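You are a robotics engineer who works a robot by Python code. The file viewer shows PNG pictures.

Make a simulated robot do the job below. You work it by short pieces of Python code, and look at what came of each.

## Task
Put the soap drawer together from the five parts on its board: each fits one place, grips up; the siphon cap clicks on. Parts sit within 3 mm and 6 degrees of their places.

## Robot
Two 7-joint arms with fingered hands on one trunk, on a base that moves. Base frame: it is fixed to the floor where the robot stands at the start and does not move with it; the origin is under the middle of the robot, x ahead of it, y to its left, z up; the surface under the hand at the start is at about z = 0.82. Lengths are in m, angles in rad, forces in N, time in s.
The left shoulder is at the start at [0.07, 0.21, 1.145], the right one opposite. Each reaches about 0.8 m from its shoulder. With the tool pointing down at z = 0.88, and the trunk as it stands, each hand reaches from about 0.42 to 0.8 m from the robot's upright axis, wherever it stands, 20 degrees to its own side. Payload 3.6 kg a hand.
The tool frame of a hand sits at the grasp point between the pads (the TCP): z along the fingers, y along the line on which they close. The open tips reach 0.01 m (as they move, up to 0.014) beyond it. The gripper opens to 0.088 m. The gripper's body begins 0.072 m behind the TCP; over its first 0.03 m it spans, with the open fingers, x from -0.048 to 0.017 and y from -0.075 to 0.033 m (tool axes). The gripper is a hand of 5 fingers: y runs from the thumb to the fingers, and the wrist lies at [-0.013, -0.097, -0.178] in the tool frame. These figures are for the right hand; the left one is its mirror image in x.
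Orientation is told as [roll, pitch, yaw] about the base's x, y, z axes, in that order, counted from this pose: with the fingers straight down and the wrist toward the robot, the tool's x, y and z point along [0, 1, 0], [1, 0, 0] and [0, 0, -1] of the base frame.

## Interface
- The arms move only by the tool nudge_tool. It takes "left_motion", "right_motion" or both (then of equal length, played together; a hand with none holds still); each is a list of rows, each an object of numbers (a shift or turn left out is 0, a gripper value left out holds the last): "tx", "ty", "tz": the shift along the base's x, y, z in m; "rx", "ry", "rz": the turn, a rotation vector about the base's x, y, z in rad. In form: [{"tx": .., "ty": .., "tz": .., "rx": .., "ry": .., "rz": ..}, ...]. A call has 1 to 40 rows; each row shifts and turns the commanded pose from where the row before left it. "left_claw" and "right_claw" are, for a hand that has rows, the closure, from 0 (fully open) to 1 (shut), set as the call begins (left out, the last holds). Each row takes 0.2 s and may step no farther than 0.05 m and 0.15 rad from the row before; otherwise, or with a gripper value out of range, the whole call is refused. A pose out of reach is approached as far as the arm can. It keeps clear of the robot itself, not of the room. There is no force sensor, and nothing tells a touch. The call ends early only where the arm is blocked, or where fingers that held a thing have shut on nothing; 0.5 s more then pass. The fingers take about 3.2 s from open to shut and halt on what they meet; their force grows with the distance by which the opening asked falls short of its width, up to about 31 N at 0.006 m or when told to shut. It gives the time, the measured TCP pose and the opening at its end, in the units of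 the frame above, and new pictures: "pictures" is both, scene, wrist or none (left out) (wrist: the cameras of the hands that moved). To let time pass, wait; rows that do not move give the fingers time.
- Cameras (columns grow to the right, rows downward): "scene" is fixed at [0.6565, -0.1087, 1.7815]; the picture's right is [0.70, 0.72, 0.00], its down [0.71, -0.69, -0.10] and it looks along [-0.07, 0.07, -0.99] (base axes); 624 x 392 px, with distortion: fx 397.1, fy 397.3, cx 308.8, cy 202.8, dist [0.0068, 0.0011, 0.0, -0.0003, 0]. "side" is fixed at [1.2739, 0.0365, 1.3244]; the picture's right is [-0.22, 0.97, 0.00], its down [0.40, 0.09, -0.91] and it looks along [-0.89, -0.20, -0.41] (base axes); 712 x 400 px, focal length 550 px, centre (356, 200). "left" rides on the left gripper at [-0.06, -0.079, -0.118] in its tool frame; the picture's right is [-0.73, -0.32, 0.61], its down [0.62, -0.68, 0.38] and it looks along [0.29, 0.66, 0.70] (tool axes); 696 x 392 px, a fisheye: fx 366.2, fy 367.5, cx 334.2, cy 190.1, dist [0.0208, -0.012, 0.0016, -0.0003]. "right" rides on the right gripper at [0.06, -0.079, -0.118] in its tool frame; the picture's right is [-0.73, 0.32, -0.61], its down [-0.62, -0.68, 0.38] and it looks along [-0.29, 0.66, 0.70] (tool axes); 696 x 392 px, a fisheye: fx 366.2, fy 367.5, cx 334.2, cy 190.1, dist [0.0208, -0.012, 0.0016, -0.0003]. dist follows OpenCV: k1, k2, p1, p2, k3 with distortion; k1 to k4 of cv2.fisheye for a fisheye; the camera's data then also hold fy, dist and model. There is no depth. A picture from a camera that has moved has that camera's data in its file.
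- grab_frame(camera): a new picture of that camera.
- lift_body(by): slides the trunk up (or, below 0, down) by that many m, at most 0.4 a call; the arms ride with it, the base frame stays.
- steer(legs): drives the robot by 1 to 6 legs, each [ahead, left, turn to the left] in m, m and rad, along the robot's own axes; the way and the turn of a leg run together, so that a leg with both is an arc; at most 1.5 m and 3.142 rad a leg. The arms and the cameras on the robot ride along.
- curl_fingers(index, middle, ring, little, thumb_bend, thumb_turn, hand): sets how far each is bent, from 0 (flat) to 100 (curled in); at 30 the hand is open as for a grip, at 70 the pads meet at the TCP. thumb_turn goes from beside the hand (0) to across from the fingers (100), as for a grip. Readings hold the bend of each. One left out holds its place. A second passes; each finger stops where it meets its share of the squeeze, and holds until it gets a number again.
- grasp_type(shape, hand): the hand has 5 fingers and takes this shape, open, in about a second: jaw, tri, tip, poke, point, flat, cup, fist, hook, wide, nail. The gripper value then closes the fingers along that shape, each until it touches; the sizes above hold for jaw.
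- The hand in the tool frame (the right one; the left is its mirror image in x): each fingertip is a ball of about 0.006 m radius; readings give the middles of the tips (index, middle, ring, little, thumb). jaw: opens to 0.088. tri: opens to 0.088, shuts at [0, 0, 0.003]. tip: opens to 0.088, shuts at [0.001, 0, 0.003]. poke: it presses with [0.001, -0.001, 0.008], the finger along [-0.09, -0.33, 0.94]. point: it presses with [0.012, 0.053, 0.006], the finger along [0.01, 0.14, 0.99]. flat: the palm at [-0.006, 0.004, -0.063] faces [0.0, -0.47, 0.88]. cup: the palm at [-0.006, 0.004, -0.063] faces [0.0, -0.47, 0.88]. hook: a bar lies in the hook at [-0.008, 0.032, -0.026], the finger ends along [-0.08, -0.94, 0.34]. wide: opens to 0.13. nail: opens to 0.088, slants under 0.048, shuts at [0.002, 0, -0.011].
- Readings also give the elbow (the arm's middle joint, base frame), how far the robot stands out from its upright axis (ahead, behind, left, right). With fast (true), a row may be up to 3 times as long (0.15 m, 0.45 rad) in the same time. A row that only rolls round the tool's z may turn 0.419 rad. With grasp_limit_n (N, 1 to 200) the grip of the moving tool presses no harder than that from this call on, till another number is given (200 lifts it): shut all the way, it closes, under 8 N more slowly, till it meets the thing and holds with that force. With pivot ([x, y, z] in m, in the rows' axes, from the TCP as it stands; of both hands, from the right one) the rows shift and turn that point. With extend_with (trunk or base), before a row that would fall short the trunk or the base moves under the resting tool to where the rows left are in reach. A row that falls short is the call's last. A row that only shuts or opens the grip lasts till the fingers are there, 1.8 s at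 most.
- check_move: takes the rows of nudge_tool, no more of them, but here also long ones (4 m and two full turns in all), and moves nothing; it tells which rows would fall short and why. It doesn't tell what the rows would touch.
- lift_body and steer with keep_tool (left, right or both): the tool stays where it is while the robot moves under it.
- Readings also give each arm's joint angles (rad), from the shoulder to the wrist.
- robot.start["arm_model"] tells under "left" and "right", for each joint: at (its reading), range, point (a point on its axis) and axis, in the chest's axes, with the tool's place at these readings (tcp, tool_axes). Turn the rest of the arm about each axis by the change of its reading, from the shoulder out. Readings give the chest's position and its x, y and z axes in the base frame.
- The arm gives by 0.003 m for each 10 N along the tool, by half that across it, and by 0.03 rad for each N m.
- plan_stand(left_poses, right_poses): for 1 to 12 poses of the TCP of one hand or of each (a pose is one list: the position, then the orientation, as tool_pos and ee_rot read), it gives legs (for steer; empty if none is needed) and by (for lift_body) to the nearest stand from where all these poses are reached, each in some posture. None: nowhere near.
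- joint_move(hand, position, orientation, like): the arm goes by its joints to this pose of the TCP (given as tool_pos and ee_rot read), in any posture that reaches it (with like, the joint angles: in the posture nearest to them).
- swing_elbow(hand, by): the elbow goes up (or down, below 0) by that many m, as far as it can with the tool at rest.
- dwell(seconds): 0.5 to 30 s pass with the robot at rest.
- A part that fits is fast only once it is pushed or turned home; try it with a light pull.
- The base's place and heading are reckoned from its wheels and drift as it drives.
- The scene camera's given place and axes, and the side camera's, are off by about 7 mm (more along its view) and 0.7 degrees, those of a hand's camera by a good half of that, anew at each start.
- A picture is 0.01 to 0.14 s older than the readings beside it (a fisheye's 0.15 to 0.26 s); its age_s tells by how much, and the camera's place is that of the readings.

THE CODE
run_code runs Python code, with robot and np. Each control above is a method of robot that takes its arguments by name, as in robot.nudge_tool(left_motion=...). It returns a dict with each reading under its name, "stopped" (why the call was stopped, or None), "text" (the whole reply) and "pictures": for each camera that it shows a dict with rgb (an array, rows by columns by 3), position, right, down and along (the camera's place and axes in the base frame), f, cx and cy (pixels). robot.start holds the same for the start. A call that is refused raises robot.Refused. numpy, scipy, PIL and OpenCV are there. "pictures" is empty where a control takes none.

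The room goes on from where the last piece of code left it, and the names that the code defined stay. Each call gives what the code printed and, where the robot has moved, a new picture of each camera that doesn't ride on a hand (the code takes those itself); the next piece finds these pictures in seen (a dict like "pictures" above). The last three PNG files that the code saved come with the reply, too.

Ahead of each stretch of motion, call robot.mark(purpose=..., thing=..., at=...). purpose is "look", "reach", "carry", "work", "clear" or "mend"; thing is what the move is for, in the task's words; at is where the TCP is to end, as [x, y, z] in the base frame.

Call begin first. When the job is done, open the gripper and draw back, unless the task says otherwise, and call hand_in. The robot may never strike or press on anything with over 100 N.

Request:
begin()

```text
The code runs in /workdir/runs/start0.
t: 0.0
left_tool_pos: [0.5625, 0.0773, 1.1491]
left_ee_rot: [-0.001, 0.003, -0.001]
left_opening: 0.0877
left_shape: jaw
left_bend: [30.0, 30.0, 30.0, 30.0, 30.0, 97.0]
left_fingertips: [[-0.0048, 0.0491, 0.002], [0.009, 0.0495, 0.0019], [0.0235, 0.0493, -0.0002], [0.0358, 0.0485, -0.0165], [0.0002, -0.0504, 0.0003]]
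left_joint angles: [2.077, 0.527, -1.669, 1.648, 1.435, -1.412, 1.138]
left_elbow: [0.3169, 0.3405, 1.2791]
right_tool_pos: [0.4787, -0.2796, 1.1738]
right_ee_rot: [0.002, -0.001, 0.001]
right_opening: 0.0875
right_shape: jaw
right_bend: [30.0, 30.0, 30.0, 30.0, 30.0, 97.0]
right_fingertips: [[0.0054, 0.0494, 0.0022], [-0.0092, 0.0503, 0.0033], [-0.0234, 0.0499, 0.0001], [-0.0358, 0.048, -0.016], [0.0001, -0.05, 0.0007]]
right_joint angles: [-0.18, 2.222, 0.532, 1.963, 1.852, -1.059, 0.74]
right_elbow: [0.1287, -0.446, 1.3335]
trunk travel left (down, up): [-0.681, 0.259]
robot x, y, heading: [-0.0039, -0.0021, -0.001]
stands out: [0.627, 0.267, 0.404, 0.525]
chest position: [0.0027, 0.0006, 1.1443]
chest axes: [[1.0, 0.0, -0.0026], [0.0, 1.0, 0.0007], [0.0026, -0.0007, 1.0]]
at 0 s; pictures: scene, side
```

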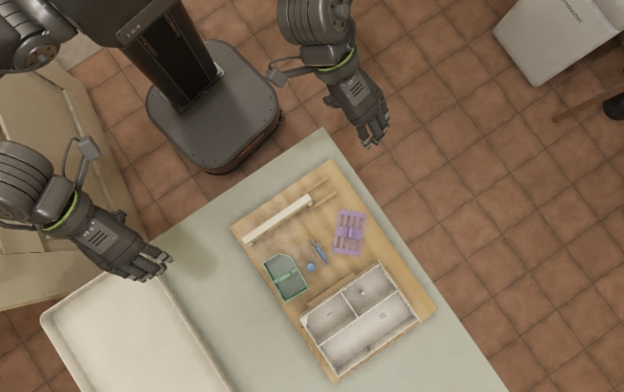

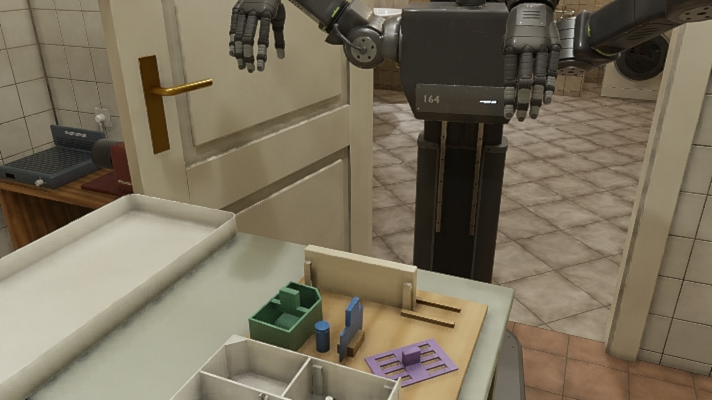

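```python
from PIL import Image
import cv2
print(robot.start.keys())
P={}
for c in ['scene','side','left','right']:
    r=robot.grab_frame(camera=c)
    print(r.keys(), r['pictures'].keys())
    P[c]=r['pictures'][c]
    print({k:v for k,v in P[c].items() if k!='rgb'})
def crop(p,box,s,name):
    im=Image.fromarray(p['rgb'] if isinstance(p,dict) else p).crop(box)
    im=im.resize((int(im.width*s),int(im.height*s)),Image.BICUBIC); im.save(name)
crop(P['scene'],(220,145,450,392),5,'a.png')
crop(P['side'],(160,230,520,400),4,'b.png')
Image.fromarray(np.vstack([P['left']['rgb'],P['right']['rgb']])).save('c.png')
print(robot.start['arm_model'])
```

```text
dict_keys(['stopped', 'text', 't', 'left_tool_pos', 'left_ee_rot', 'left_opening', 'left_shape', 'left_bend', 'left_fingertips', 'left_joint angles', 'left_elbow', 'right_tool_pos', 'right_ee_rot', 'right_opening', 'right_shape', 'right_bend', 'right_fingertips', 'right_joint angles', 'right_elbow', 'trunk travel left (down, up)', 'robot x, y, heading', 'stands out', 'chest position', 'chest axes', 'pictures', 'arm_model'])
dict_keys(['stopped', 'text', 'taken', 'pictures']) dict_keys(['scene'])
{'position': array([ 0.6565, -0.1087,  1.7815]), 'right': array([0.6979, 0.7161, 0.    ]), 'down': array([ 0.7126, -0.6945, -0.0994]), 'along': array([-0.0712,  0.0694, -0.995 ]), 'f': 397.1, 'cx': 308.8, 'cy': 202.8, 'fy': 397.3, 'dist': array([ 0.0068,  0.0011,  0.    , -0.0003,  0.    ]), 'model': 'radial', 'age_s': 0.025}
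dict_keys(['stopped', 'text', 'taken', 'pictures']) dict_keys(['side'])
{'position': array([1.2739, 0.0365, 1.3244]), 'right': array([-0.2248,  0.9744,  0.    ]), 'down': array([ 0.401 ,  0.0925, -0.9114]), 'along': array([-0.8881, -0.2049, -0.4115]), 'f': 549.5, 'cx': 356.0, 'cy': 200.0, 'age_s': 0.044}
dict_keys(['stopped', 'text', 'taken', 'pictures']) dict_keys(['left'])
{'position': array([0.4837, 0.0173, 1.2669]), 'right': array([-0.3236, -0.7253, -0.6076]), 'down': array([-0.681 ,  0.6244, -0.3826]), 'along': array([ 0.6569,  0.29  , -0.696 ]), 'f': 366.2, 'cx': 334.2, 'cy': 190.1, 'fy': 367.5, 'dist': array([ 0.0208, -0.012 ,  0.0016, -0.0003]), 'model': 'fisheye', 'age_s': 0.187}
dict_keys(['stopped', 'text', 'taken', 'pictures']) dict_keys(['right'])
{'position': array([ 0.3991, -0.2207,  1.2919]), 'right': array([ 0.324 , -0.7261,  0.6064]), 'down': array([-0.6809, -0.6241, -0.3835]), 'along': array([ 0.6568, -0.2886, -0.6966]), 'f': 366.2, 'cx': 334.2, 'cy': 190.1, 'fy': 367.5, 'dist': array([ 0.0208, -0.012 ,  0.0016, -0.0003]), 'model': 'fisheye', 'age_s': 0.192}
{'left': {'at': [2.07694, 0.52691, -1.66906, 1.64759, 1.43466, -1.41232, 1.13761], 'range': [[-1.15192, 2.96706], [-0.40143, 2.56563], [-2.56563, 2.56563], [0.03491, 2.51327], [-2.86234, 2.86234], [-1.41372, 1.41372], [-3.00197, 3.00197]], 'point': [[0.0671, 0.1431, 0.0002], [0.0671, 0.2111, 0.0002], [0.1365, 0.2574, 0.0389], [0.3128, 0.3404, 0.1338], [0.3754, 0.2696, 0.1581], [0.4597, 0.0921, 0.183], [0.4929, 0.0921, 0.1393]], 'axis': [[0.0, -1.0, 0.0007], [-0.487, 0.0006, 0.8734], [-0.7549, -0.5032, -0.4206], [0.4416, 0.0842, -0.8933], [-0.4255, 0.8962, -0.1258], [-0.7226, -0.4202, -0.5489], [-0.6051, 0.0006, 0.7962]], 'slides': [False, False, False, False, False, False, False], 'tcp': [0.5573, 0.0794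, 0.0056], 'tool_axes': [[0.0, 1.0, -0.0007], [1.0, 0.0, 0.0041], [0.0041, -0.0007, -1.0]]}, 'right': {'at': [-0.17994, 2.22128, 0.53302, 1.9628, 1.85092, -1.05907, 0.74072], 'range': [[-1.15192, 2.96706], [-0.40143, 2.56563], [-2.56563, 2.56563], [0.03491, 2.51327], [-2.86234, 2.86234], [-1.41372, 1.41372], [-3.00197, 3.00197]], 'point': [[0.0671, -0.1416, 0.0004], [0.0671, -0.2095, 0.0005], [0.0769, -0.2827, 0.0554], [0.1266, -0.4445, 0.1907], [0.215, -0.4077, 0.2094], [0.3751, -0.2911, 0.2093], [0.4084, -0.2912, 0.1655]], 'axis': [[0.0, -1.0, 0.0007], [-0.9843, 0.0001, 0.1764], [0.1068, -0.7954, 0.5966], [-0.3793, 0.5221, 0.7639], [0.8085, 0.5884, -0.0006], [0.5372, -0.7377, 0.409], [0.6053, -0.0005, -0.796]], 'slides': [False, False, False, False, False, False, False], 'tcp': [0.4728, -0.2787, 0.0318], 'tool_axes': [[0.0, 1.0, -0.0007], [1.0, 0.0, 0.0044], [0.0044, -0.0007, -1.0]]}}
at 0 s; pictures: a.png, b.png, c.png
```

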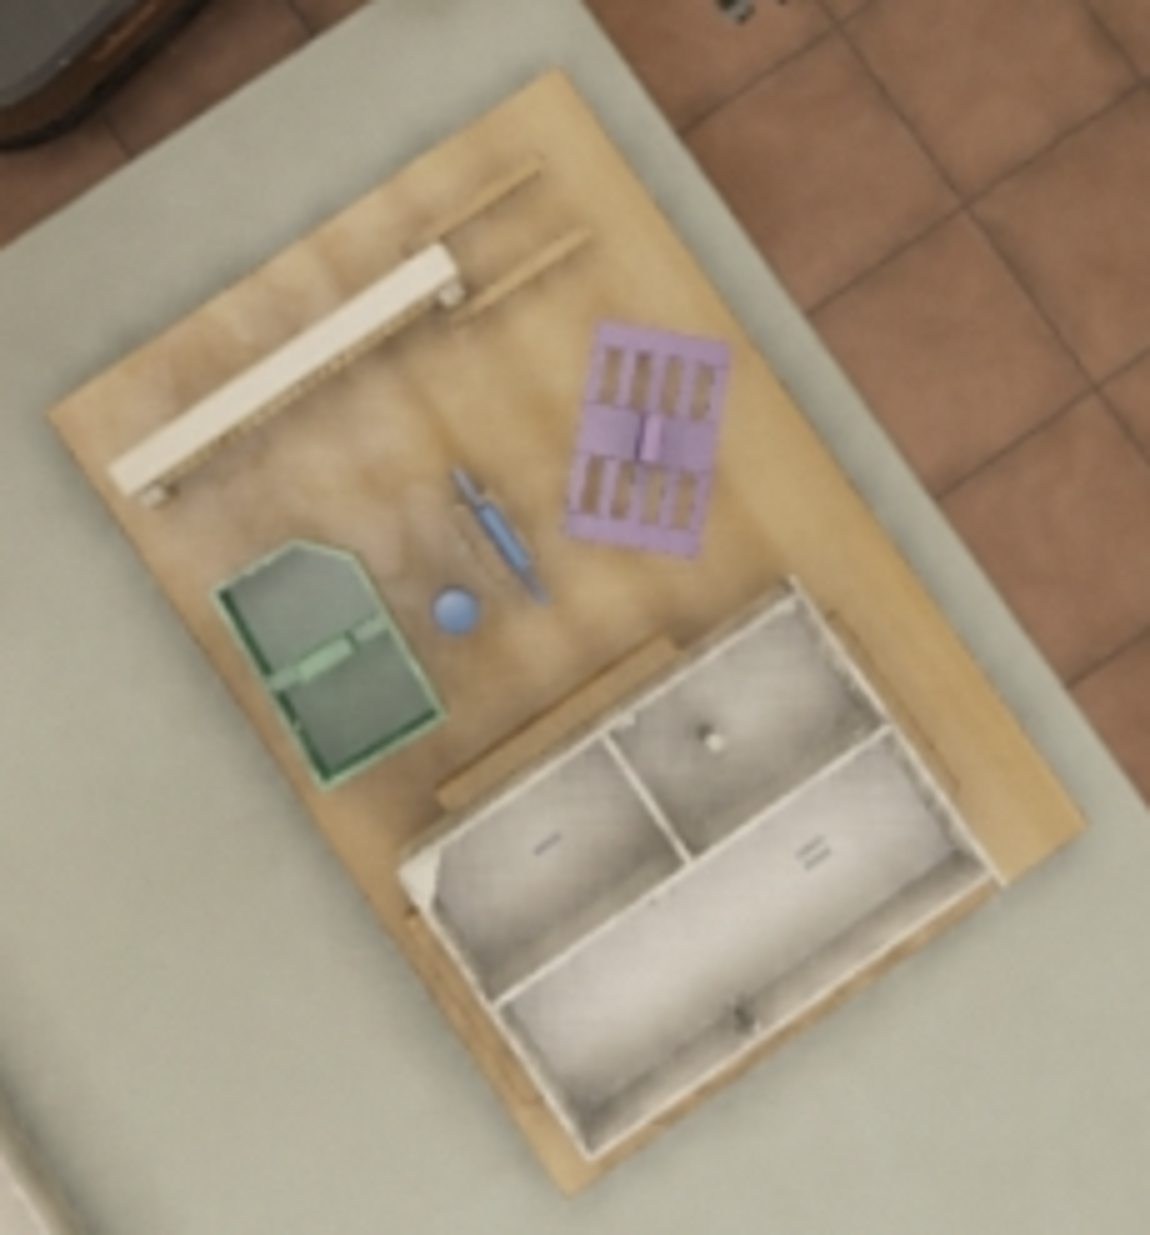

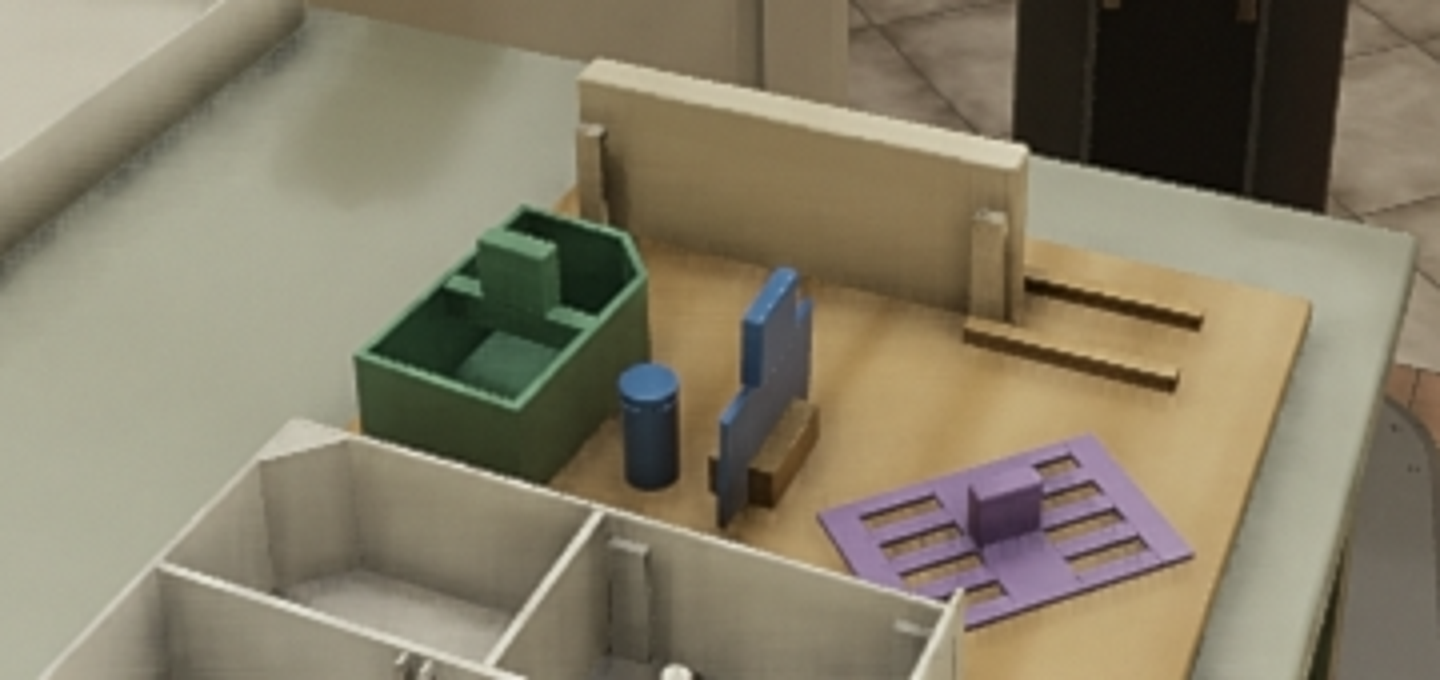

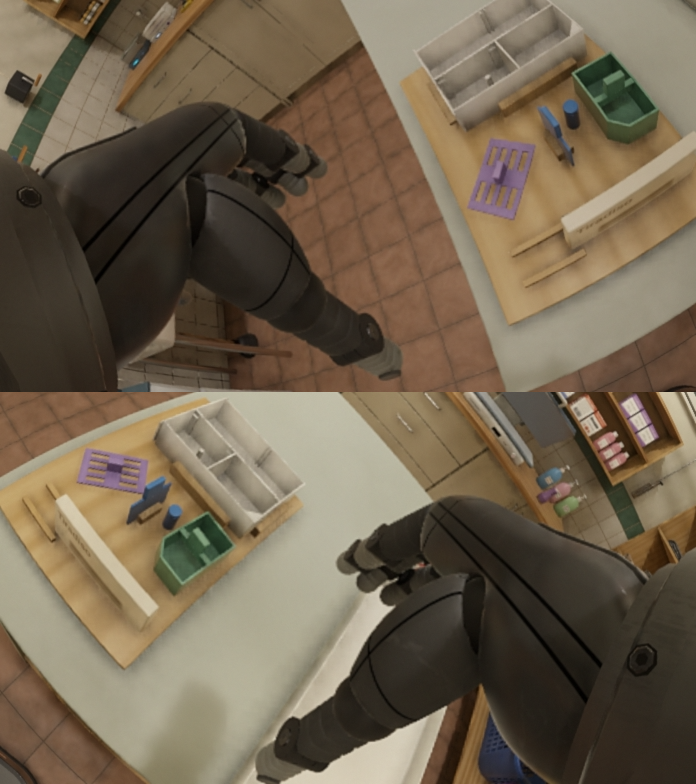

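```python
def avg(c,n=12):
    a=None
    for i in range(n):
        p=robot.grab_frame(camera=c)['pictures'][c]
        a=p['rgb'].astype(float) if a is None else a+p['rgb']
    p=dict(p); p['rgb']=(a/n+.5).astype(np.uint8); return p
import time
t=time.time()
P0={c:avg(c,6) for c in ['scene','side','left','right']}
print(time.time()-t, np.abs(P0['left']['rgb'].astype(int)-P['left']['rgb']).mean())
def crop(p,box,s,name,grid=0):
    im=Image.fromarray(p['rgb'] if isinstance(p,dict) else p).crop(box)
    im=im.resize((int(im.width*s),int(im.height*s)),Image.LANCZOS); im.save(name)
crop(P0['left'],(396,0,696,300),4,'a.png')
crop(P0['right'],(20,0,320,250),4,'b.png')
crop(P0['side'],(160,320,420,400),6,'c.png')
```

```text
10.806205034255981 3.4947672316052856
at 0 s; pictures: a.png, b.png, c.png
```

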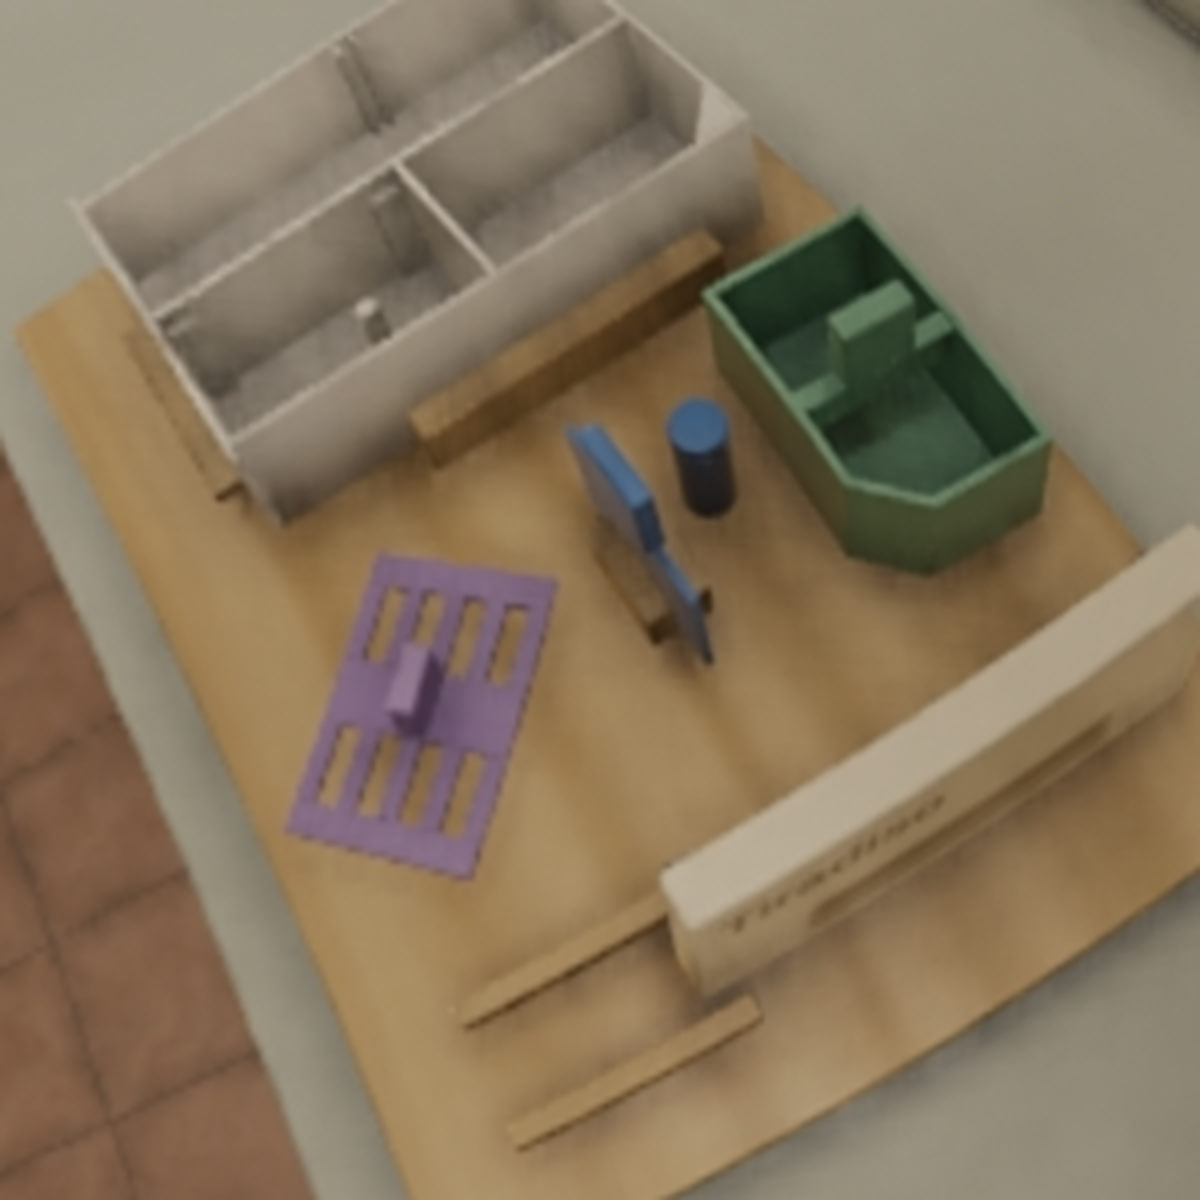

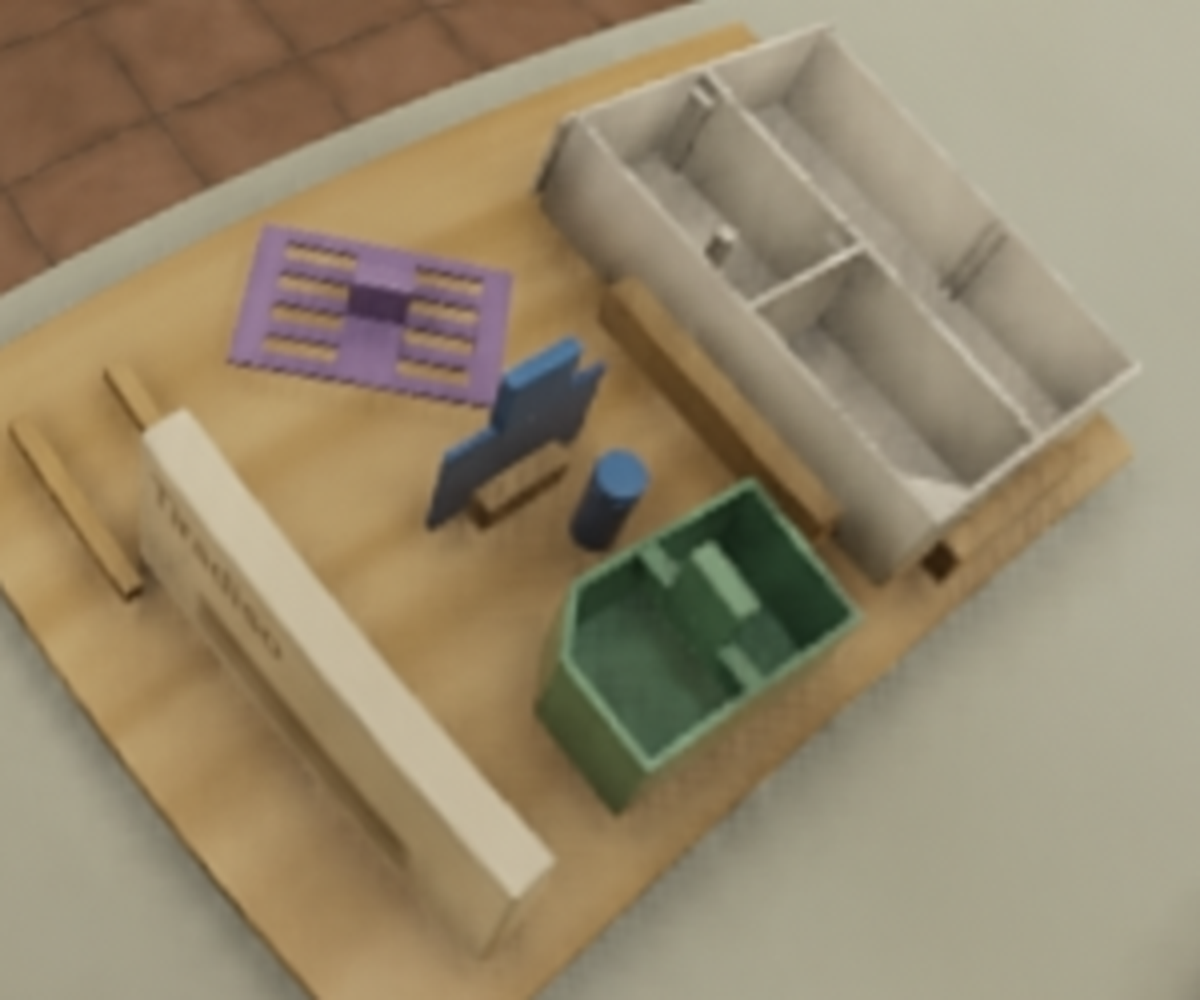

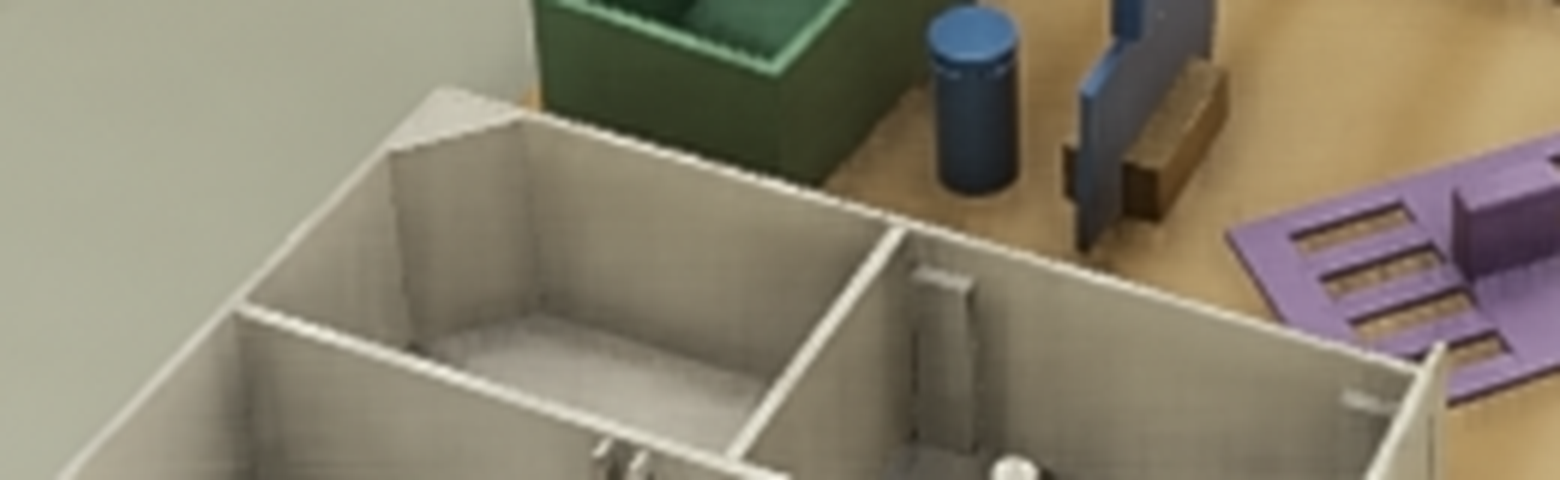

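```python
from scipy.spatial.transform import Rotation as Rot
from scipy.optimize import least_squares
np.set_printoptions(precision=4,suppress=True,linewidth=160)
def camR(p):
    R=np.array([p['right'],p['down'],p['along']],float).T
    U,_,Vt=np.linalg.svd(R); return U@Vt
def proj_c(p,Xc):
    x=Xc[...,0]; y=Xc[...,1]; z=Xc[...,2]
    m=p.get('model')
    if m=='fisheye':
        r=np.hypot(x,y)+1e-12; th=np.arctan2(r,z); k=p['dist']
        d=th*(1+k[0]*th**2+k[1]*th**4+k[2]*th**6+k[3]*th**8); a=x/r*d; b=y/r*d
    else:
        a=x/z;b=y/z
        if m=='radial':
            k1,k2,p1,p2,k3=p['dist']; r2=a*a+b*b; f=1+k1*r2+k2*r2**2+k3*r2**3
            a,b=a*f+2*p1*a*b+p2*(r2+2*a*a), b*f+p1*(r2+2*b*b)+2*p2*a*b
    return np.stack([p['f']*a+p['cx'],p.get('fy',p['f'])*b+p['cy']],-1)
def proj(p,X):
    return proj_c(p,(np.asarray(X,float)-p['position'])@camR(p))
def ray(p,uv):
    a=(uv[0]-p['cx'])/p['f']; b=(uv[1]-p['cy'])/p.get('fy',p['f'])
    m=p.get('model')
    if m=='fisheye':
        d=np.hypot(a,b)+1e-12; th=d; k=p['dist']
        for i in range(20): th=d/(1+k[0]*th**2+k[1]*th**4+k[2]*th**6+k[3]*th**8)
        v=np.array([a/d*np.sin(th),b/d*np.sin(th),np.cos(th)])
    elif m=='radial':
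        q=cv2.undistortPoints(np.array([[[a,b]]]),np.eye(3),np.array(p['dist']))[0,0]; v=np.array([q[0],q[1],1])
    else: v=np.array([a,b,1])
    v=camR(p)@v; return v/np.linalg.norm(v)
def onz(p,uv,z):
    v=ray(p,uv); return p['position']+v*(z-p['position'][2])/v[2]
def tri(obs):
    A=np.zeros((3,3));b=np.zeros(3)
    for p,uv in obs:
        v=ray(p,uv); M=np.eye(3)-np.outer(v,v); A+=M; b+=M@p['position']
    return np.linalg.solve(A,b)
def adj(p,d):
    # d: shift (camera axes), rotvec (camera axes)
    q=dict(p); R=camR(p); q['position']=p['position']+R@d[:3]; R=R@Rot.from_rotvec(d[3:]).as_matrix()
    q['right'],q['down'],q['along']=R.T; return q
S=lambda x,y:('scene',(220+x/5-.5,145+y/5-.5))
D=lambda x,y:('side',(160+x/6-.5,320+y/6-.5))
D4=lambda x,y:('side',(160+x/4-.5,230+y/4-.5))
L=lambda x,y:('left',(396+x/4-.5,y/4-.5))
Rr=lambda x,y:('right',(20+x/4-.5,y/4-.5))
pts={
'A':[S(400,872),D(445,88),L(748,117),Rr(940,528)],
'B':[S(591,1160),Rr(1140,368)],
'C':[S(1003,884),L(72,201),Rr(828,27)],
'D':[S(793,578),D(1442,345),Rr(562,120)],
'E':[S(690,861),D(735,460),L(397,165),Rr(862,247)],
'F':[S(606,733),D(900,226),L(494,273),Rr(754,305)],
'G':[S(494,1008),D(240,307),L(622,19),Rr(1038,441)],
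'H':[S(888,729),L(155,320),Rr(707,69)],
'tube':[S(714,743),D(1014,468),L(367,307),Rr(726,233)],
'cap':[S(455,611),D(973,33),L(699,426),Rr(622,474)],
'gr1':[S(600,320),D4(1090,434),L(473,877),Rr(228,360)],
'gr2':[S(732,342),D4(1194,553),L(287,830),Rr(266,226)],
'gr3':[S(698,558),L(381,553),Rr(514,271)],
'gr4':[S(562,533),D4(818,516),L(557,579)],
'grtab':[S(652,438),D4(1005,480),L(409,680),Rr(385,275)],
'cup1':[S(213,590),D4(525,205),L(1050,438),Rr(648,773)],
'cup2':[S(325,790),D4(354,357),L(859,208),Rr(862,616)],
'cup3':[S(448,716),D4(520,409),L(703,293),Rr(751,477)],
'cup4':[S(355,552),D4(648,270),L(845,486),Rr(572,582)],
'cup5':[S(296,538),D4(630,233),L(936,505),Rr(561,657)],
'cuptab':[S(324,659),D4(517,241),L(871,307),Rr(725,580)],
'divtab':[S(503,538),D4(770,295),L(617,466),Rr(541,361)],
'pan1':[S(108,467),D4(597,59),Rr(516,897)],
'pan2':[S(127,494),D4(579,77),Rr(555,860)],
'pan3':[S(459,270),D4(1015,165),L(662,877),Rr(185,408)],
'pan4':[S(441,243),D4(1028,146),L(690,925),Rr(142,435)],
'bd1':[S(557,66),D4(1311,298)],
'bd2':[S(1087,825),L(15,328),Rr(742,22)],
'bd3':[S(570,1197),Rr(1134,452)],
}
cams=['scene','side','left','right']
X0=np.array([tri([(P0[c],uv) for c,uv in o]) for o in pts.values()])
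def res(v):
    r=[]
    Q={c:adj(P0[c],v[6*i:6*i+6]) for i,c in enumerate(cams)}
    for i,c in enumerate(cams):
        k=1 if i<2 else .55
        r+=list(v[6*i:6*i+3]/(.005*k))+list(v[6*i+3:6*i+6]/(.008*k))
    X=v[24:].reshape(-1,3)
    for x,o in zip(X,pts.values()):
        for c,uv in o: r+=list((proj(Q[c],x)-uv)/.5)
    return np.array(r)
s=least_squares(res,np.r_[np.zeros(24),X0.ravel()],loss='soft_l1',x_scale=.001)
print(s.x[:24].reshape(4,6), np.std(s.fun))
Q0={c:adj(P0[c],s.x[6*i:6*i+6]) for i,c in enumerate(cams)}
CAL={c:s.x[6*i:6*i+6].copy() for i,c in enumerate(cams)}
X=dict(zip(pts,s.x[24:].reshape(-1,3)))
for k in pts: print(k,X[k],[np.round(np.linalg.norm(proj(Q0[c],X[k])-uv),1) for c,uv in pts[k]])
```

```text
[[ 0.0015 -0.0007 -0.0005 -0.0012  0.0039 -0.0004]
 [ 0.0014 -0.0005  0.0003 -0.0013  0.0011  0.004 ]
 [-0.0001  0.0012 -0.0018 -0.0089 -0.0011 -0.0017]
 [ 0.0009 -0.0001  0.0035 -0.0062  0.0032  0.0053]] 0.5609819954539305
A [ 0.765  -0.2369  0.8888] [np.float64(0.3), np.float64(0.4), np.float64(0.2), np.float64(1.4)]
B [ 0.9103 -0.262   0.8897] [np.float64(0.1), np.float64(0.1)]
C [ 0.9542 -0.0503  0.8883] [np.float64(0.0), np.float64(0.7), np.float64(1.0)]
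D [ 0.7959 -0.0221  0.8901] [np.float64(0.0), np.float64(0.1), np.float64(0.1)]
E [ 0.8514 -0.1416  0.8892] [np.float64(0.2), np.float64(0.2), np.float64(0.3), np.float64(0.1)]
F [ 0.7862 -0.1305  0.89  ] [np.float64(0.5), np.float64(0.2), np.float64(0.5), np.float64(0.7)]
G [ 0.8346 -0.2469  0.8887] [np.float64(0.6), np.float64(0.2), np.float64(0.4), np.float64(0.7)]
H [ 0.8717 -0.038   0.8899] [np.float64(0.4), np.float64(0.5), np.float64(0.4)]
tube [ 0.8254 -0.0971  0.872 ] [np.float64(0.5), np.float64(0.1), np.float64(0.1), np.float64(0.7)]
cap [ 0.7026 -0.1403  0.8728] [np.float64(0.2), np.float64(0.2), np.float64(0.0), np.float64(0.3)]
gr1 [0.6536 0.0026 0.8382] [np.float64(0.4), np.float64(0.1), np.float64(0.3), np.float64(0.2)]
gr2 [0.7062 0.0406 0.8383] [np.float64(0.5), np.float64(0.3), np.float64(0.3), np.float64(0.6)]
gr3 [ 0.7654 -0.0427  0.8404] [np.float64(0.2), np.float64(0.3), np.float64(0.3)]
gr4 [ 0.7143 -0.0805  0.8377] [np.float64(0.5), np.float64(0.1), np.float64(0.2)]
grtab [ 0.7097 -0.0198  0.8596] [np.float64(0.2), np.float64(0.4), np.float64(0.4), np.float64(0.4)]
cup1 [ 0.6181 -0.2126  0.8785] [np.float64(0.5), np.float64(0.2), np.float64(0.1), np.float64(0.4)]
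cup2 [ 0.7178 -0.2373  0.8782] [np.float64(0.1), np.float64(0.6), np.float64(0.3), np.float64(0.5)]
cup3 [ 0.733  -0.1747  0.8792] [np.float64(0.2), np.float64(0.2), np.float64(0.2), np.float64(0.1)]
cup4 [ 0.6518 -0.1547  0.8807] [np.float64(0.2), np.float64(0.4), np.float64(0.6), np.float64(0.4)]
cup5 [ 0.6287 -0.1689  0.88  ] [np.float64(0.1), np.float64(0.3), np.float64(0.5), np.float64(0.3)]
cuptab [ 0.6756 -0.1942  0.903 ] [np.float64(0.3), np.float64(0.1), np.float64(0.2), np.float64(0.3)]
divtab [ 0.6919 -0.1011  0.9062] [np.float64(0.6), np.float64(0.2), np.float64(0.1), np.float64(0.8)]
pan1 [ 0.5489 -0.2052  0.904 ] [np.float64(0.1), np.float64(0.1), np.float64(0.1)]
pan2 [ 0.5644 -0.2075  0.9043] [np.float64(0.4), np.float64(0.1), np.float64(0.2)]
pan3 [ 0.5945 -0.0336  0.9053] [np.float64(0.0), np.float64(0.3), np.float64(0.4), np.float64(0.4)]
pan4 [ 0.5799 -0.0311  0.9051] [np.float64(0.2), np.float64(0.2), np.float64(0.5), np.float64(0.8)]
bd1 [0.5515 0.076  0.8357] [np.float64(0.2), np.float64(0.1)]
bd2 [0.9805 0.0001 0.836 ] [np.float64(0.1), np.float64(0.0), np.float64(0.1)]
bd3 [ 0.9312 -0.2899  0.833 ] [np.float64(0.0), np.float64(0.0)]
at 0 s; pictures: none, as the robot has not moved
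```

```python
sc=Q0['scene']
for uv in [(323,128),(150,240),(507,391)]: print('table',onz(sc,uv,.82))
for uv in [(283,110),(250,148),(215,172)]: print('base',onz(sc,uv,.05),onz(sc,uv,.25))
d=np.radians
rp=[[.7026,-.1403,.866,0,0,d(30)],[.8254,-.0971,.872,0,0,d(30)],[.6756,-.1942,.893,0,0,d(-14)],[.809,-.188,.895,0,0,d(80)],[.809,-.188,.98,0,0,d(80)],
[.6919,-.1011,.895,0,0,d(80)],[.885,-.18,.90,0,0,d(80)],[.885,-.18,.98,0,0,d(80)],[.7097,-.0198,.85,0,0,d(36)],[.829,-.084,.895,0,0,d(-10)]]
lp=[[.572,-.119,.89,0,0,d(-10)],[.877,-.028,.89,0,0,d(-100)],[.877,-.028,.98,0,0,d(-100)]]
for kw in [dict(right_poses=rp),dict(left_poses=lp),dict(left_poses=lp,right_poses=rp)]:
    r=robot.plan_stand(**kw); print(r['text'])
crop(P0['scene'],(100,0,400,260),4,'a.png')
crop(P0['side'],(356,150,612,400),4,'b.png')
```

```text
table [0.4829 0.1171 0.82  ]
table [ 0.3897 -0.3745  0.82  ]
table [ 1.2276 -0.0146  0.82  ]
base [0.1595 0.2258 0.05  ] [0.217  0.1874 0.25  ]
base [0.1824 0.0006 0.05  ] [ 0.2372 -0.0119  0.25  ]
base [ 0.1532 -0.1841  0.05  ] [ 0.2114 -0.1752  0.25  ]
legs: [[0.675, 0.375, 0.0]]
by: 0.0
legs: [[0.225, 0.225, 0.0], [0.0, 0.0, -1.571]]
by: 0.0
legs: None
by: None
at 0 s; pictures: scene, side, a.png, b.png
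```

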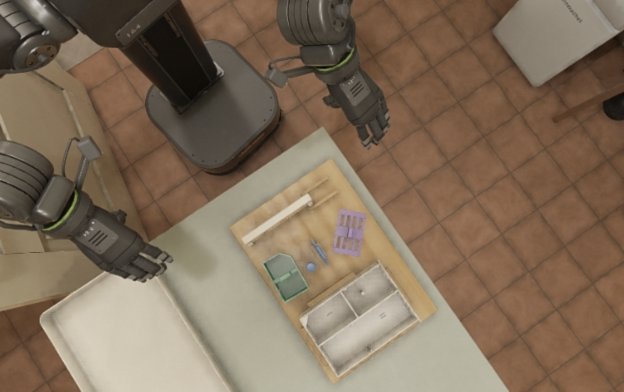

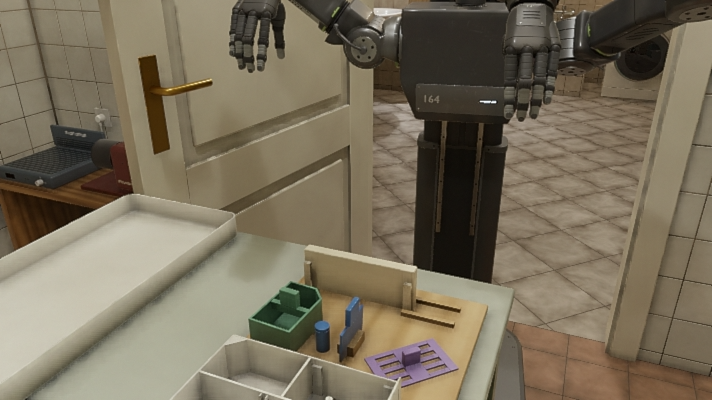

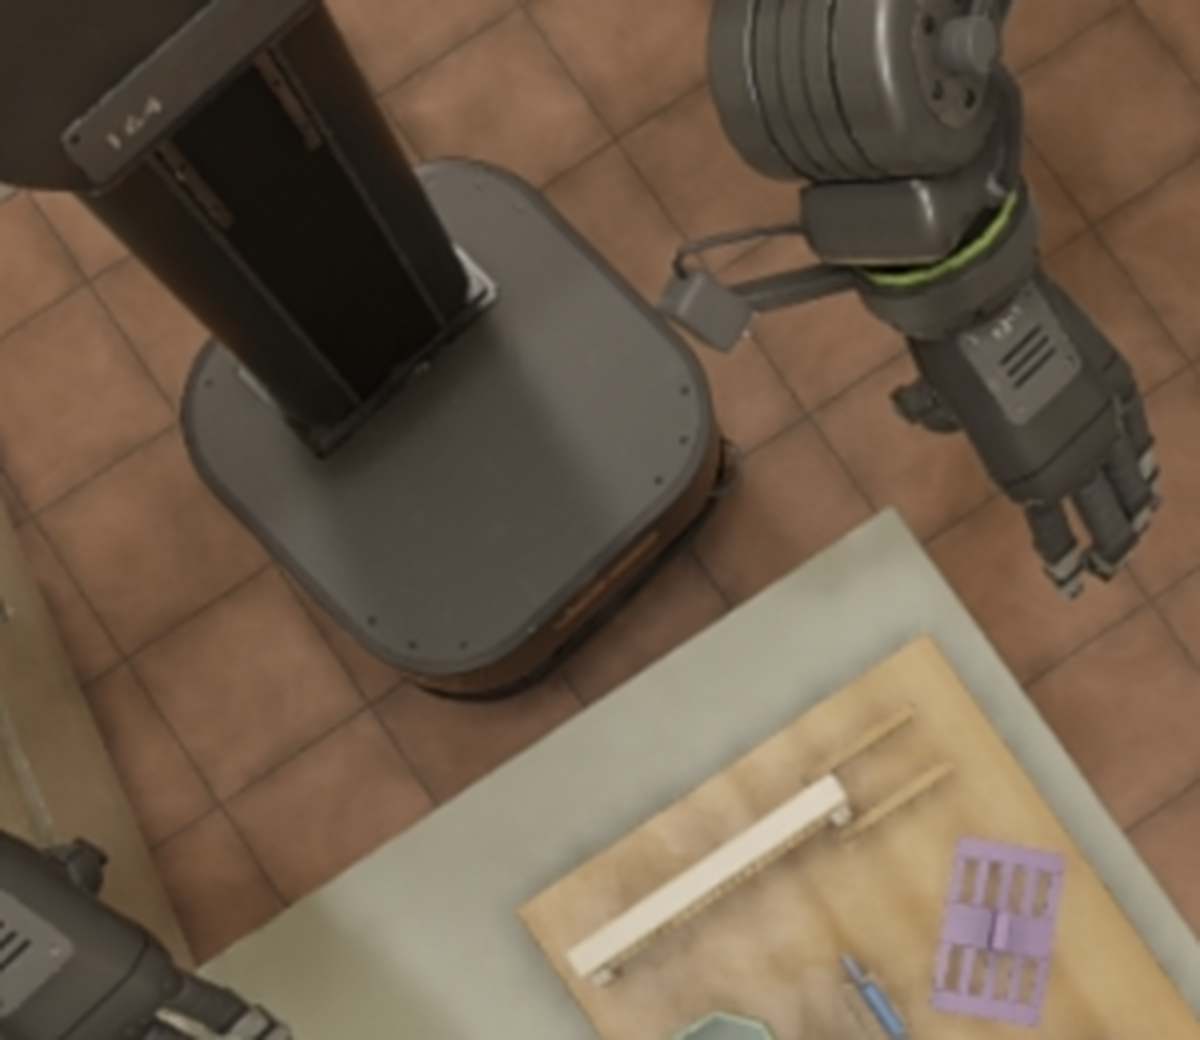

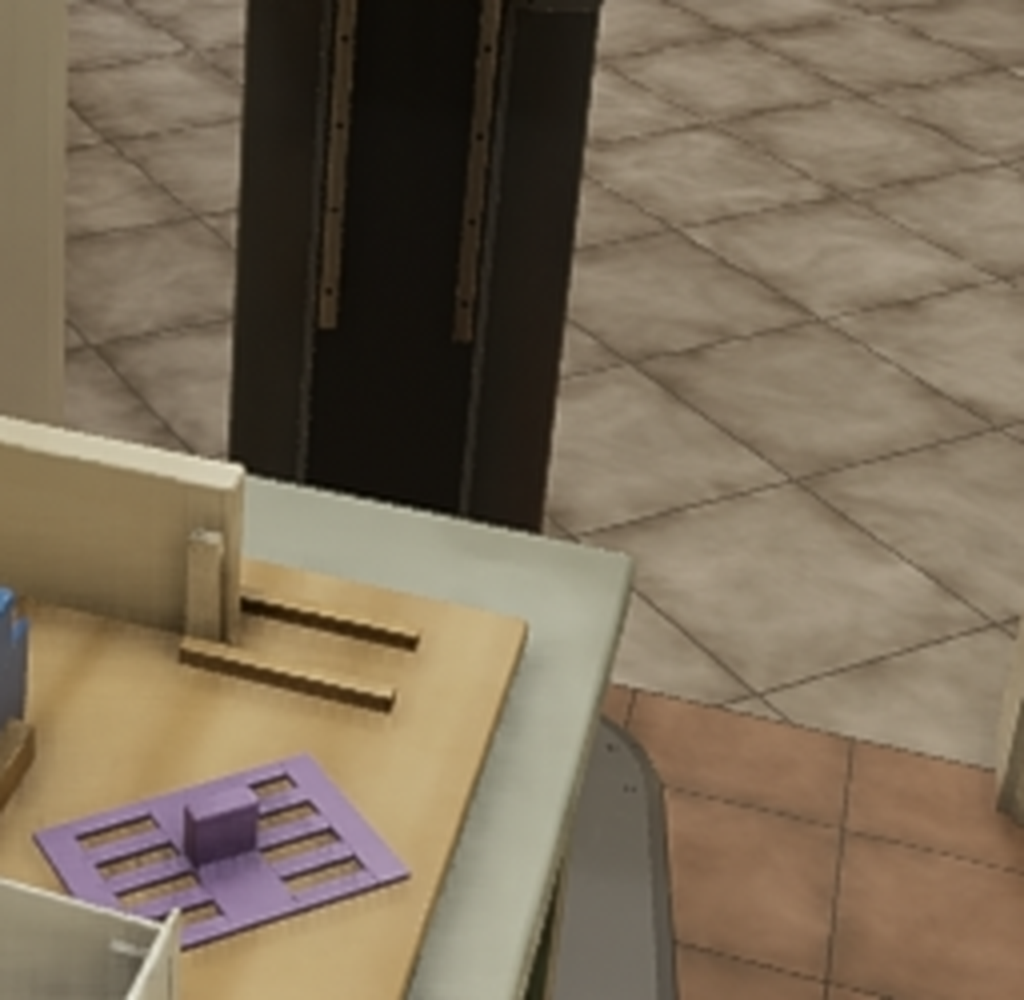

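```python
AM=robot.start['arm_model']
R0=np.array([[0,1,0],[1,0,0],[0,0,-1.]]).T
def Rz(a): return Rot.from_euler('z',a).as_matrix()
def rpy2R(e): return Rot.from_euler('xyz',e).as_matrix()@R0
def rodr(a,t):
    K=np.array([[0,-a[2],a[1]],[a[2],0,-a[0]],[-a[1],a[0],0]]); return np.eye(3)+np.sin(t)*K+(1-np.cos(t))*K@K
ARM={}
for h in AM:
    m=AM[h]; ax=np.array(m['axis']); ax/=np.linalg.norm(ax,axis=1)[:,None]
    ARM[h]=dict(at=np.array(m['at']),ax=ax,pt=np.array(m['point']),lo=np.array(m['range'])[:,0],hi=np.array(m['range'])[:,1],tcp=np.array(m['tcp']),R=np.array(m['tool_axes']).T)
def fk(h,q):
    m=ARM[h]; R=np.eye(3); t=np.zeros(3); ps=[]; axs=[]
    for i in range(7):
        ps.append(R@m['pt'][i]+t); axs.append(R@m['ax'][i])
        Ri=rodr(m['ax'][i],q[i]-m['at'][i]); t=t+R@(m['pt'][i]-Ri@m['pt'][i]); R=R@Ri
    return R@m['tcp']+t,R@m['R'],np.array(ps),np.array(axs)
def logR(R):
    return cv2.Rodrigues(R)[0].ravel()
def ik(h,p,R,q0,mg=0.0,it=60):
    m=ARM[h]; q=np.clip(q0,m['lo']+mg,m['hi']-mg)
    for k in range(it):
        pp,RR,ps,axs=fk(h,q); e=np.r_[p-pp,.25*logR(R@RR.T)]
        if np.linalg.norm(e)<3e-4: break
        J=np.vstack([np.cross(axs,pp-ps).T,.25*axs.T])
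        for _ in range(2):
            dq=J.T@np.linalg.solve(J@J.T+2e-4*np.eye(6),e)
            blk=((q<=m['lo']+mg+1e-6)&(dq<0))|((q>=m['hi']-mg-1e-6)&(dq>0))
            if not blk.any(): break
            J[:,blk]=0
        dq*=min(1,.5/(np.abs(dq).max()+1e-9)); q=np.clip(q+dq,m['lo']+mg,m['hi']-mg)
    return q,np.linalg.norm(e)
for h in ARM:
    pt=ARM[h]['pt']; print(np.linalg.norm(pt[3]-pt[1]),np.linalg.norm(pt[5]-pt[3]))
rng=np.random.default_rng(0)
def feas(h,p,R,mg=.08,n=5):
    m=ARM[h]
    seeds=[m['at'],ARM['left' if h=='right' else 'right']['at']]+[rng.uniform(m['lo'],m['hi']) for i in range(n)]
    for s_ in seeds:
        q,e=ik(h,p,R,s_,mg,35)
        if e<1e-3: return q
    return None
t=time.time()
for dz in [-.25]:
  for yaw in [-45,0,45,90]:
    print('right hand yaw',yaw,'dz',dz,' cols y=+.3..-.4')
    for x in [.35,.45,.55,.65,.72]:
        print(x,''.join('#' if feas('right',np.array([x,y,dz]),rpy2R([0,0,d(yaw)]),n=2) is not None else '.' for y in np.arange(.3,-.41,-.1)))
print(time.time()-t)
for uv in [(535,86),(492,32),(553,120)]: print(onz(sc,uv,.0),onz(sc,uv,.4))
print(onz(Q0['side'],(606,352),0))
```

```text
0.30811676358160067 0.2926655770670681
0.30812544523294405 0.29262564822653536
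right hand yaw -45 dz -0.25  cols y=+.3..-.4
0.35 ...#....
0.45 ...#####
0.55 ...#####
0.65 ...#####
0.72 .....###
right hand yaw 0 dz -0.25  cols y=+.3..-.4
0.35 ..##...#
0.45 .#######
0.55 ..######
0.65 ..######
0.72 ...#####
right hand yaw 45 dz -0.25  cols y=+.3..-.4
0.35 .###..##
0.45 .#######
0.55 .#######
0.65 ..######
0.72 ....##..
right hand yaw 90 dz -0.25  cols y=+.3..-.4
0.35 ########
0.45 .#######
0.55 .######.
0.65 ....#...
0.72 ........
2.0982770919799805
[0.8788 1.1533 0.    ] [0.829  0.8704 0.4   ]
[0.5595 1.2018 0.    ] [0.5814 0.908  0.4   ]
[1.0463 1.0933 0.    ] [0.9589 0.8239 0.4   ]
[-0.4717  0.5637  0.    ]
at 0 s; pictures: none, as the robot has not moved
```

```python
TC=np.array([.4829,.1171]); eu=np.array([np.cos(d(-10)),np.sin(d(-10))]); ev=np.array([-eu[1],eu[0]])
from scipy.interpolate import RegularGridInterpolator as RGI
def margin(h,p,R,q=None):
    q=feas(h,p,R,.02,1)
    if q is None: return -.1
    best=.02
    for mg in [.12,.25,.4,.55]:
        q2,e=ik(h,p,R,q,mg,25)
        if e>1e-3: break
        q=q2;best=mg
    return best
t=time.time()
for dz in [-.18,-.25,-.35]:
  print('dz',dz,' cols y=+.2..-.4 ; yaw -45,0,45,90,110')
  for x in [.35,.4,.45,.5,.55,.6,.65,.7]:
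    print('%.2f'%x,'  '.join(''.join({-.1:'.',.02:'0',.12:'1',.25:'2',.4:'4',.55:'5'}[margin('right',np.array([x,y,dz]),rpy2R([0,0,d(yaw)]))] for y in np.arange(.2,-.41,-.1)) for yaw in [-45,0,45,90,110]))
print(time.time()-t)
for uv in [(360,42),(290,95),(245,118),(100,120),(60,140),(290,355),(180,340),(140,385)]: print(uv,onz(Q0['left'],uv,0))
crop(P0['left'],(0,0,400,392),3,'a.png')
```

```text
dz -0.18  cols y=+.2..-.4 ; yaw -45,0,45,90,110
0.35 .010...  010...1  220..11  4401241  2541221
0.40 .011001  0220.02  2411122  4541421  2551210
0.45 .011012  0220114  2541245  2551221  2440110
0.50 .011012  0220245  2551244  2550110  142200.
0.55 ..11012  0244124  2550122  144400.  .1210..
0.60 ..11101  .244012  1455010  .22210.  ..00...
0.65 ..11120  .244401  .255542  ...0...  .......
0.70 ...1222  ..44555  ..4542.  .......  .......
dz -0.25  cols y=+.2..-.4 ; yaw -45,0,45,90,110
0.35 ..00..0  .11...1  220..12  4421240  2541241
0.40 ..11001  0120002  2421124  4541222  2550121
0.45 .011012  0222124  2540245  2550111  2554010
0.50 .011112  0222124  2550122  2555001  144421.
0.55 .011101  0244012  2555110  1454420  .22210.
0.60 ..11100  .244011  1455054  .24220.  ..00...
0.65 ..11224  .244500  .255552  ...1...  .......
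0.70 ...2224  ..45555  ..4551.  .......  .......
dz -0.35  cols y=+.2..-.4 ; yaw -45,0,45,90,110
0.35 .....01  .110012  2421024  4542052  2554401
0.40 ..10001  0111114  2442045  2555502  2555421
0.45 ..11011  0222215  2554005  2555542  1555421
0.50 .011110  0222401  2555505  1555541  .44421.
0.55 ..11124  .244555  1555555  .45542.  .12210.
0.60 ..11224  .244555  .455555  ..442..  .......
0.65 ..12244  .045555  .15555.  .......  .......
0.70 ....444  ..25552  ...2...  .......  .......
9.515504360198975
(360, 42) [ 2.4809 -0.0298  0.    ]
(290, 95) [2.5987 0.5542 0.    ]
(245, 118) [2.8339 0.9712 0.    ]
(100, 120) [8.7692 5.5757 0.    ]
(60, 140) [19.076 15.101 -0.   ]
(290, 355) [1.0536 1.1077 0.    ]
(180, 340) [1.5415 2.0251 0.    ]
(140, 385) [1.4362 2.7266 0.    ]
at 0 s; pictures: a.png
```

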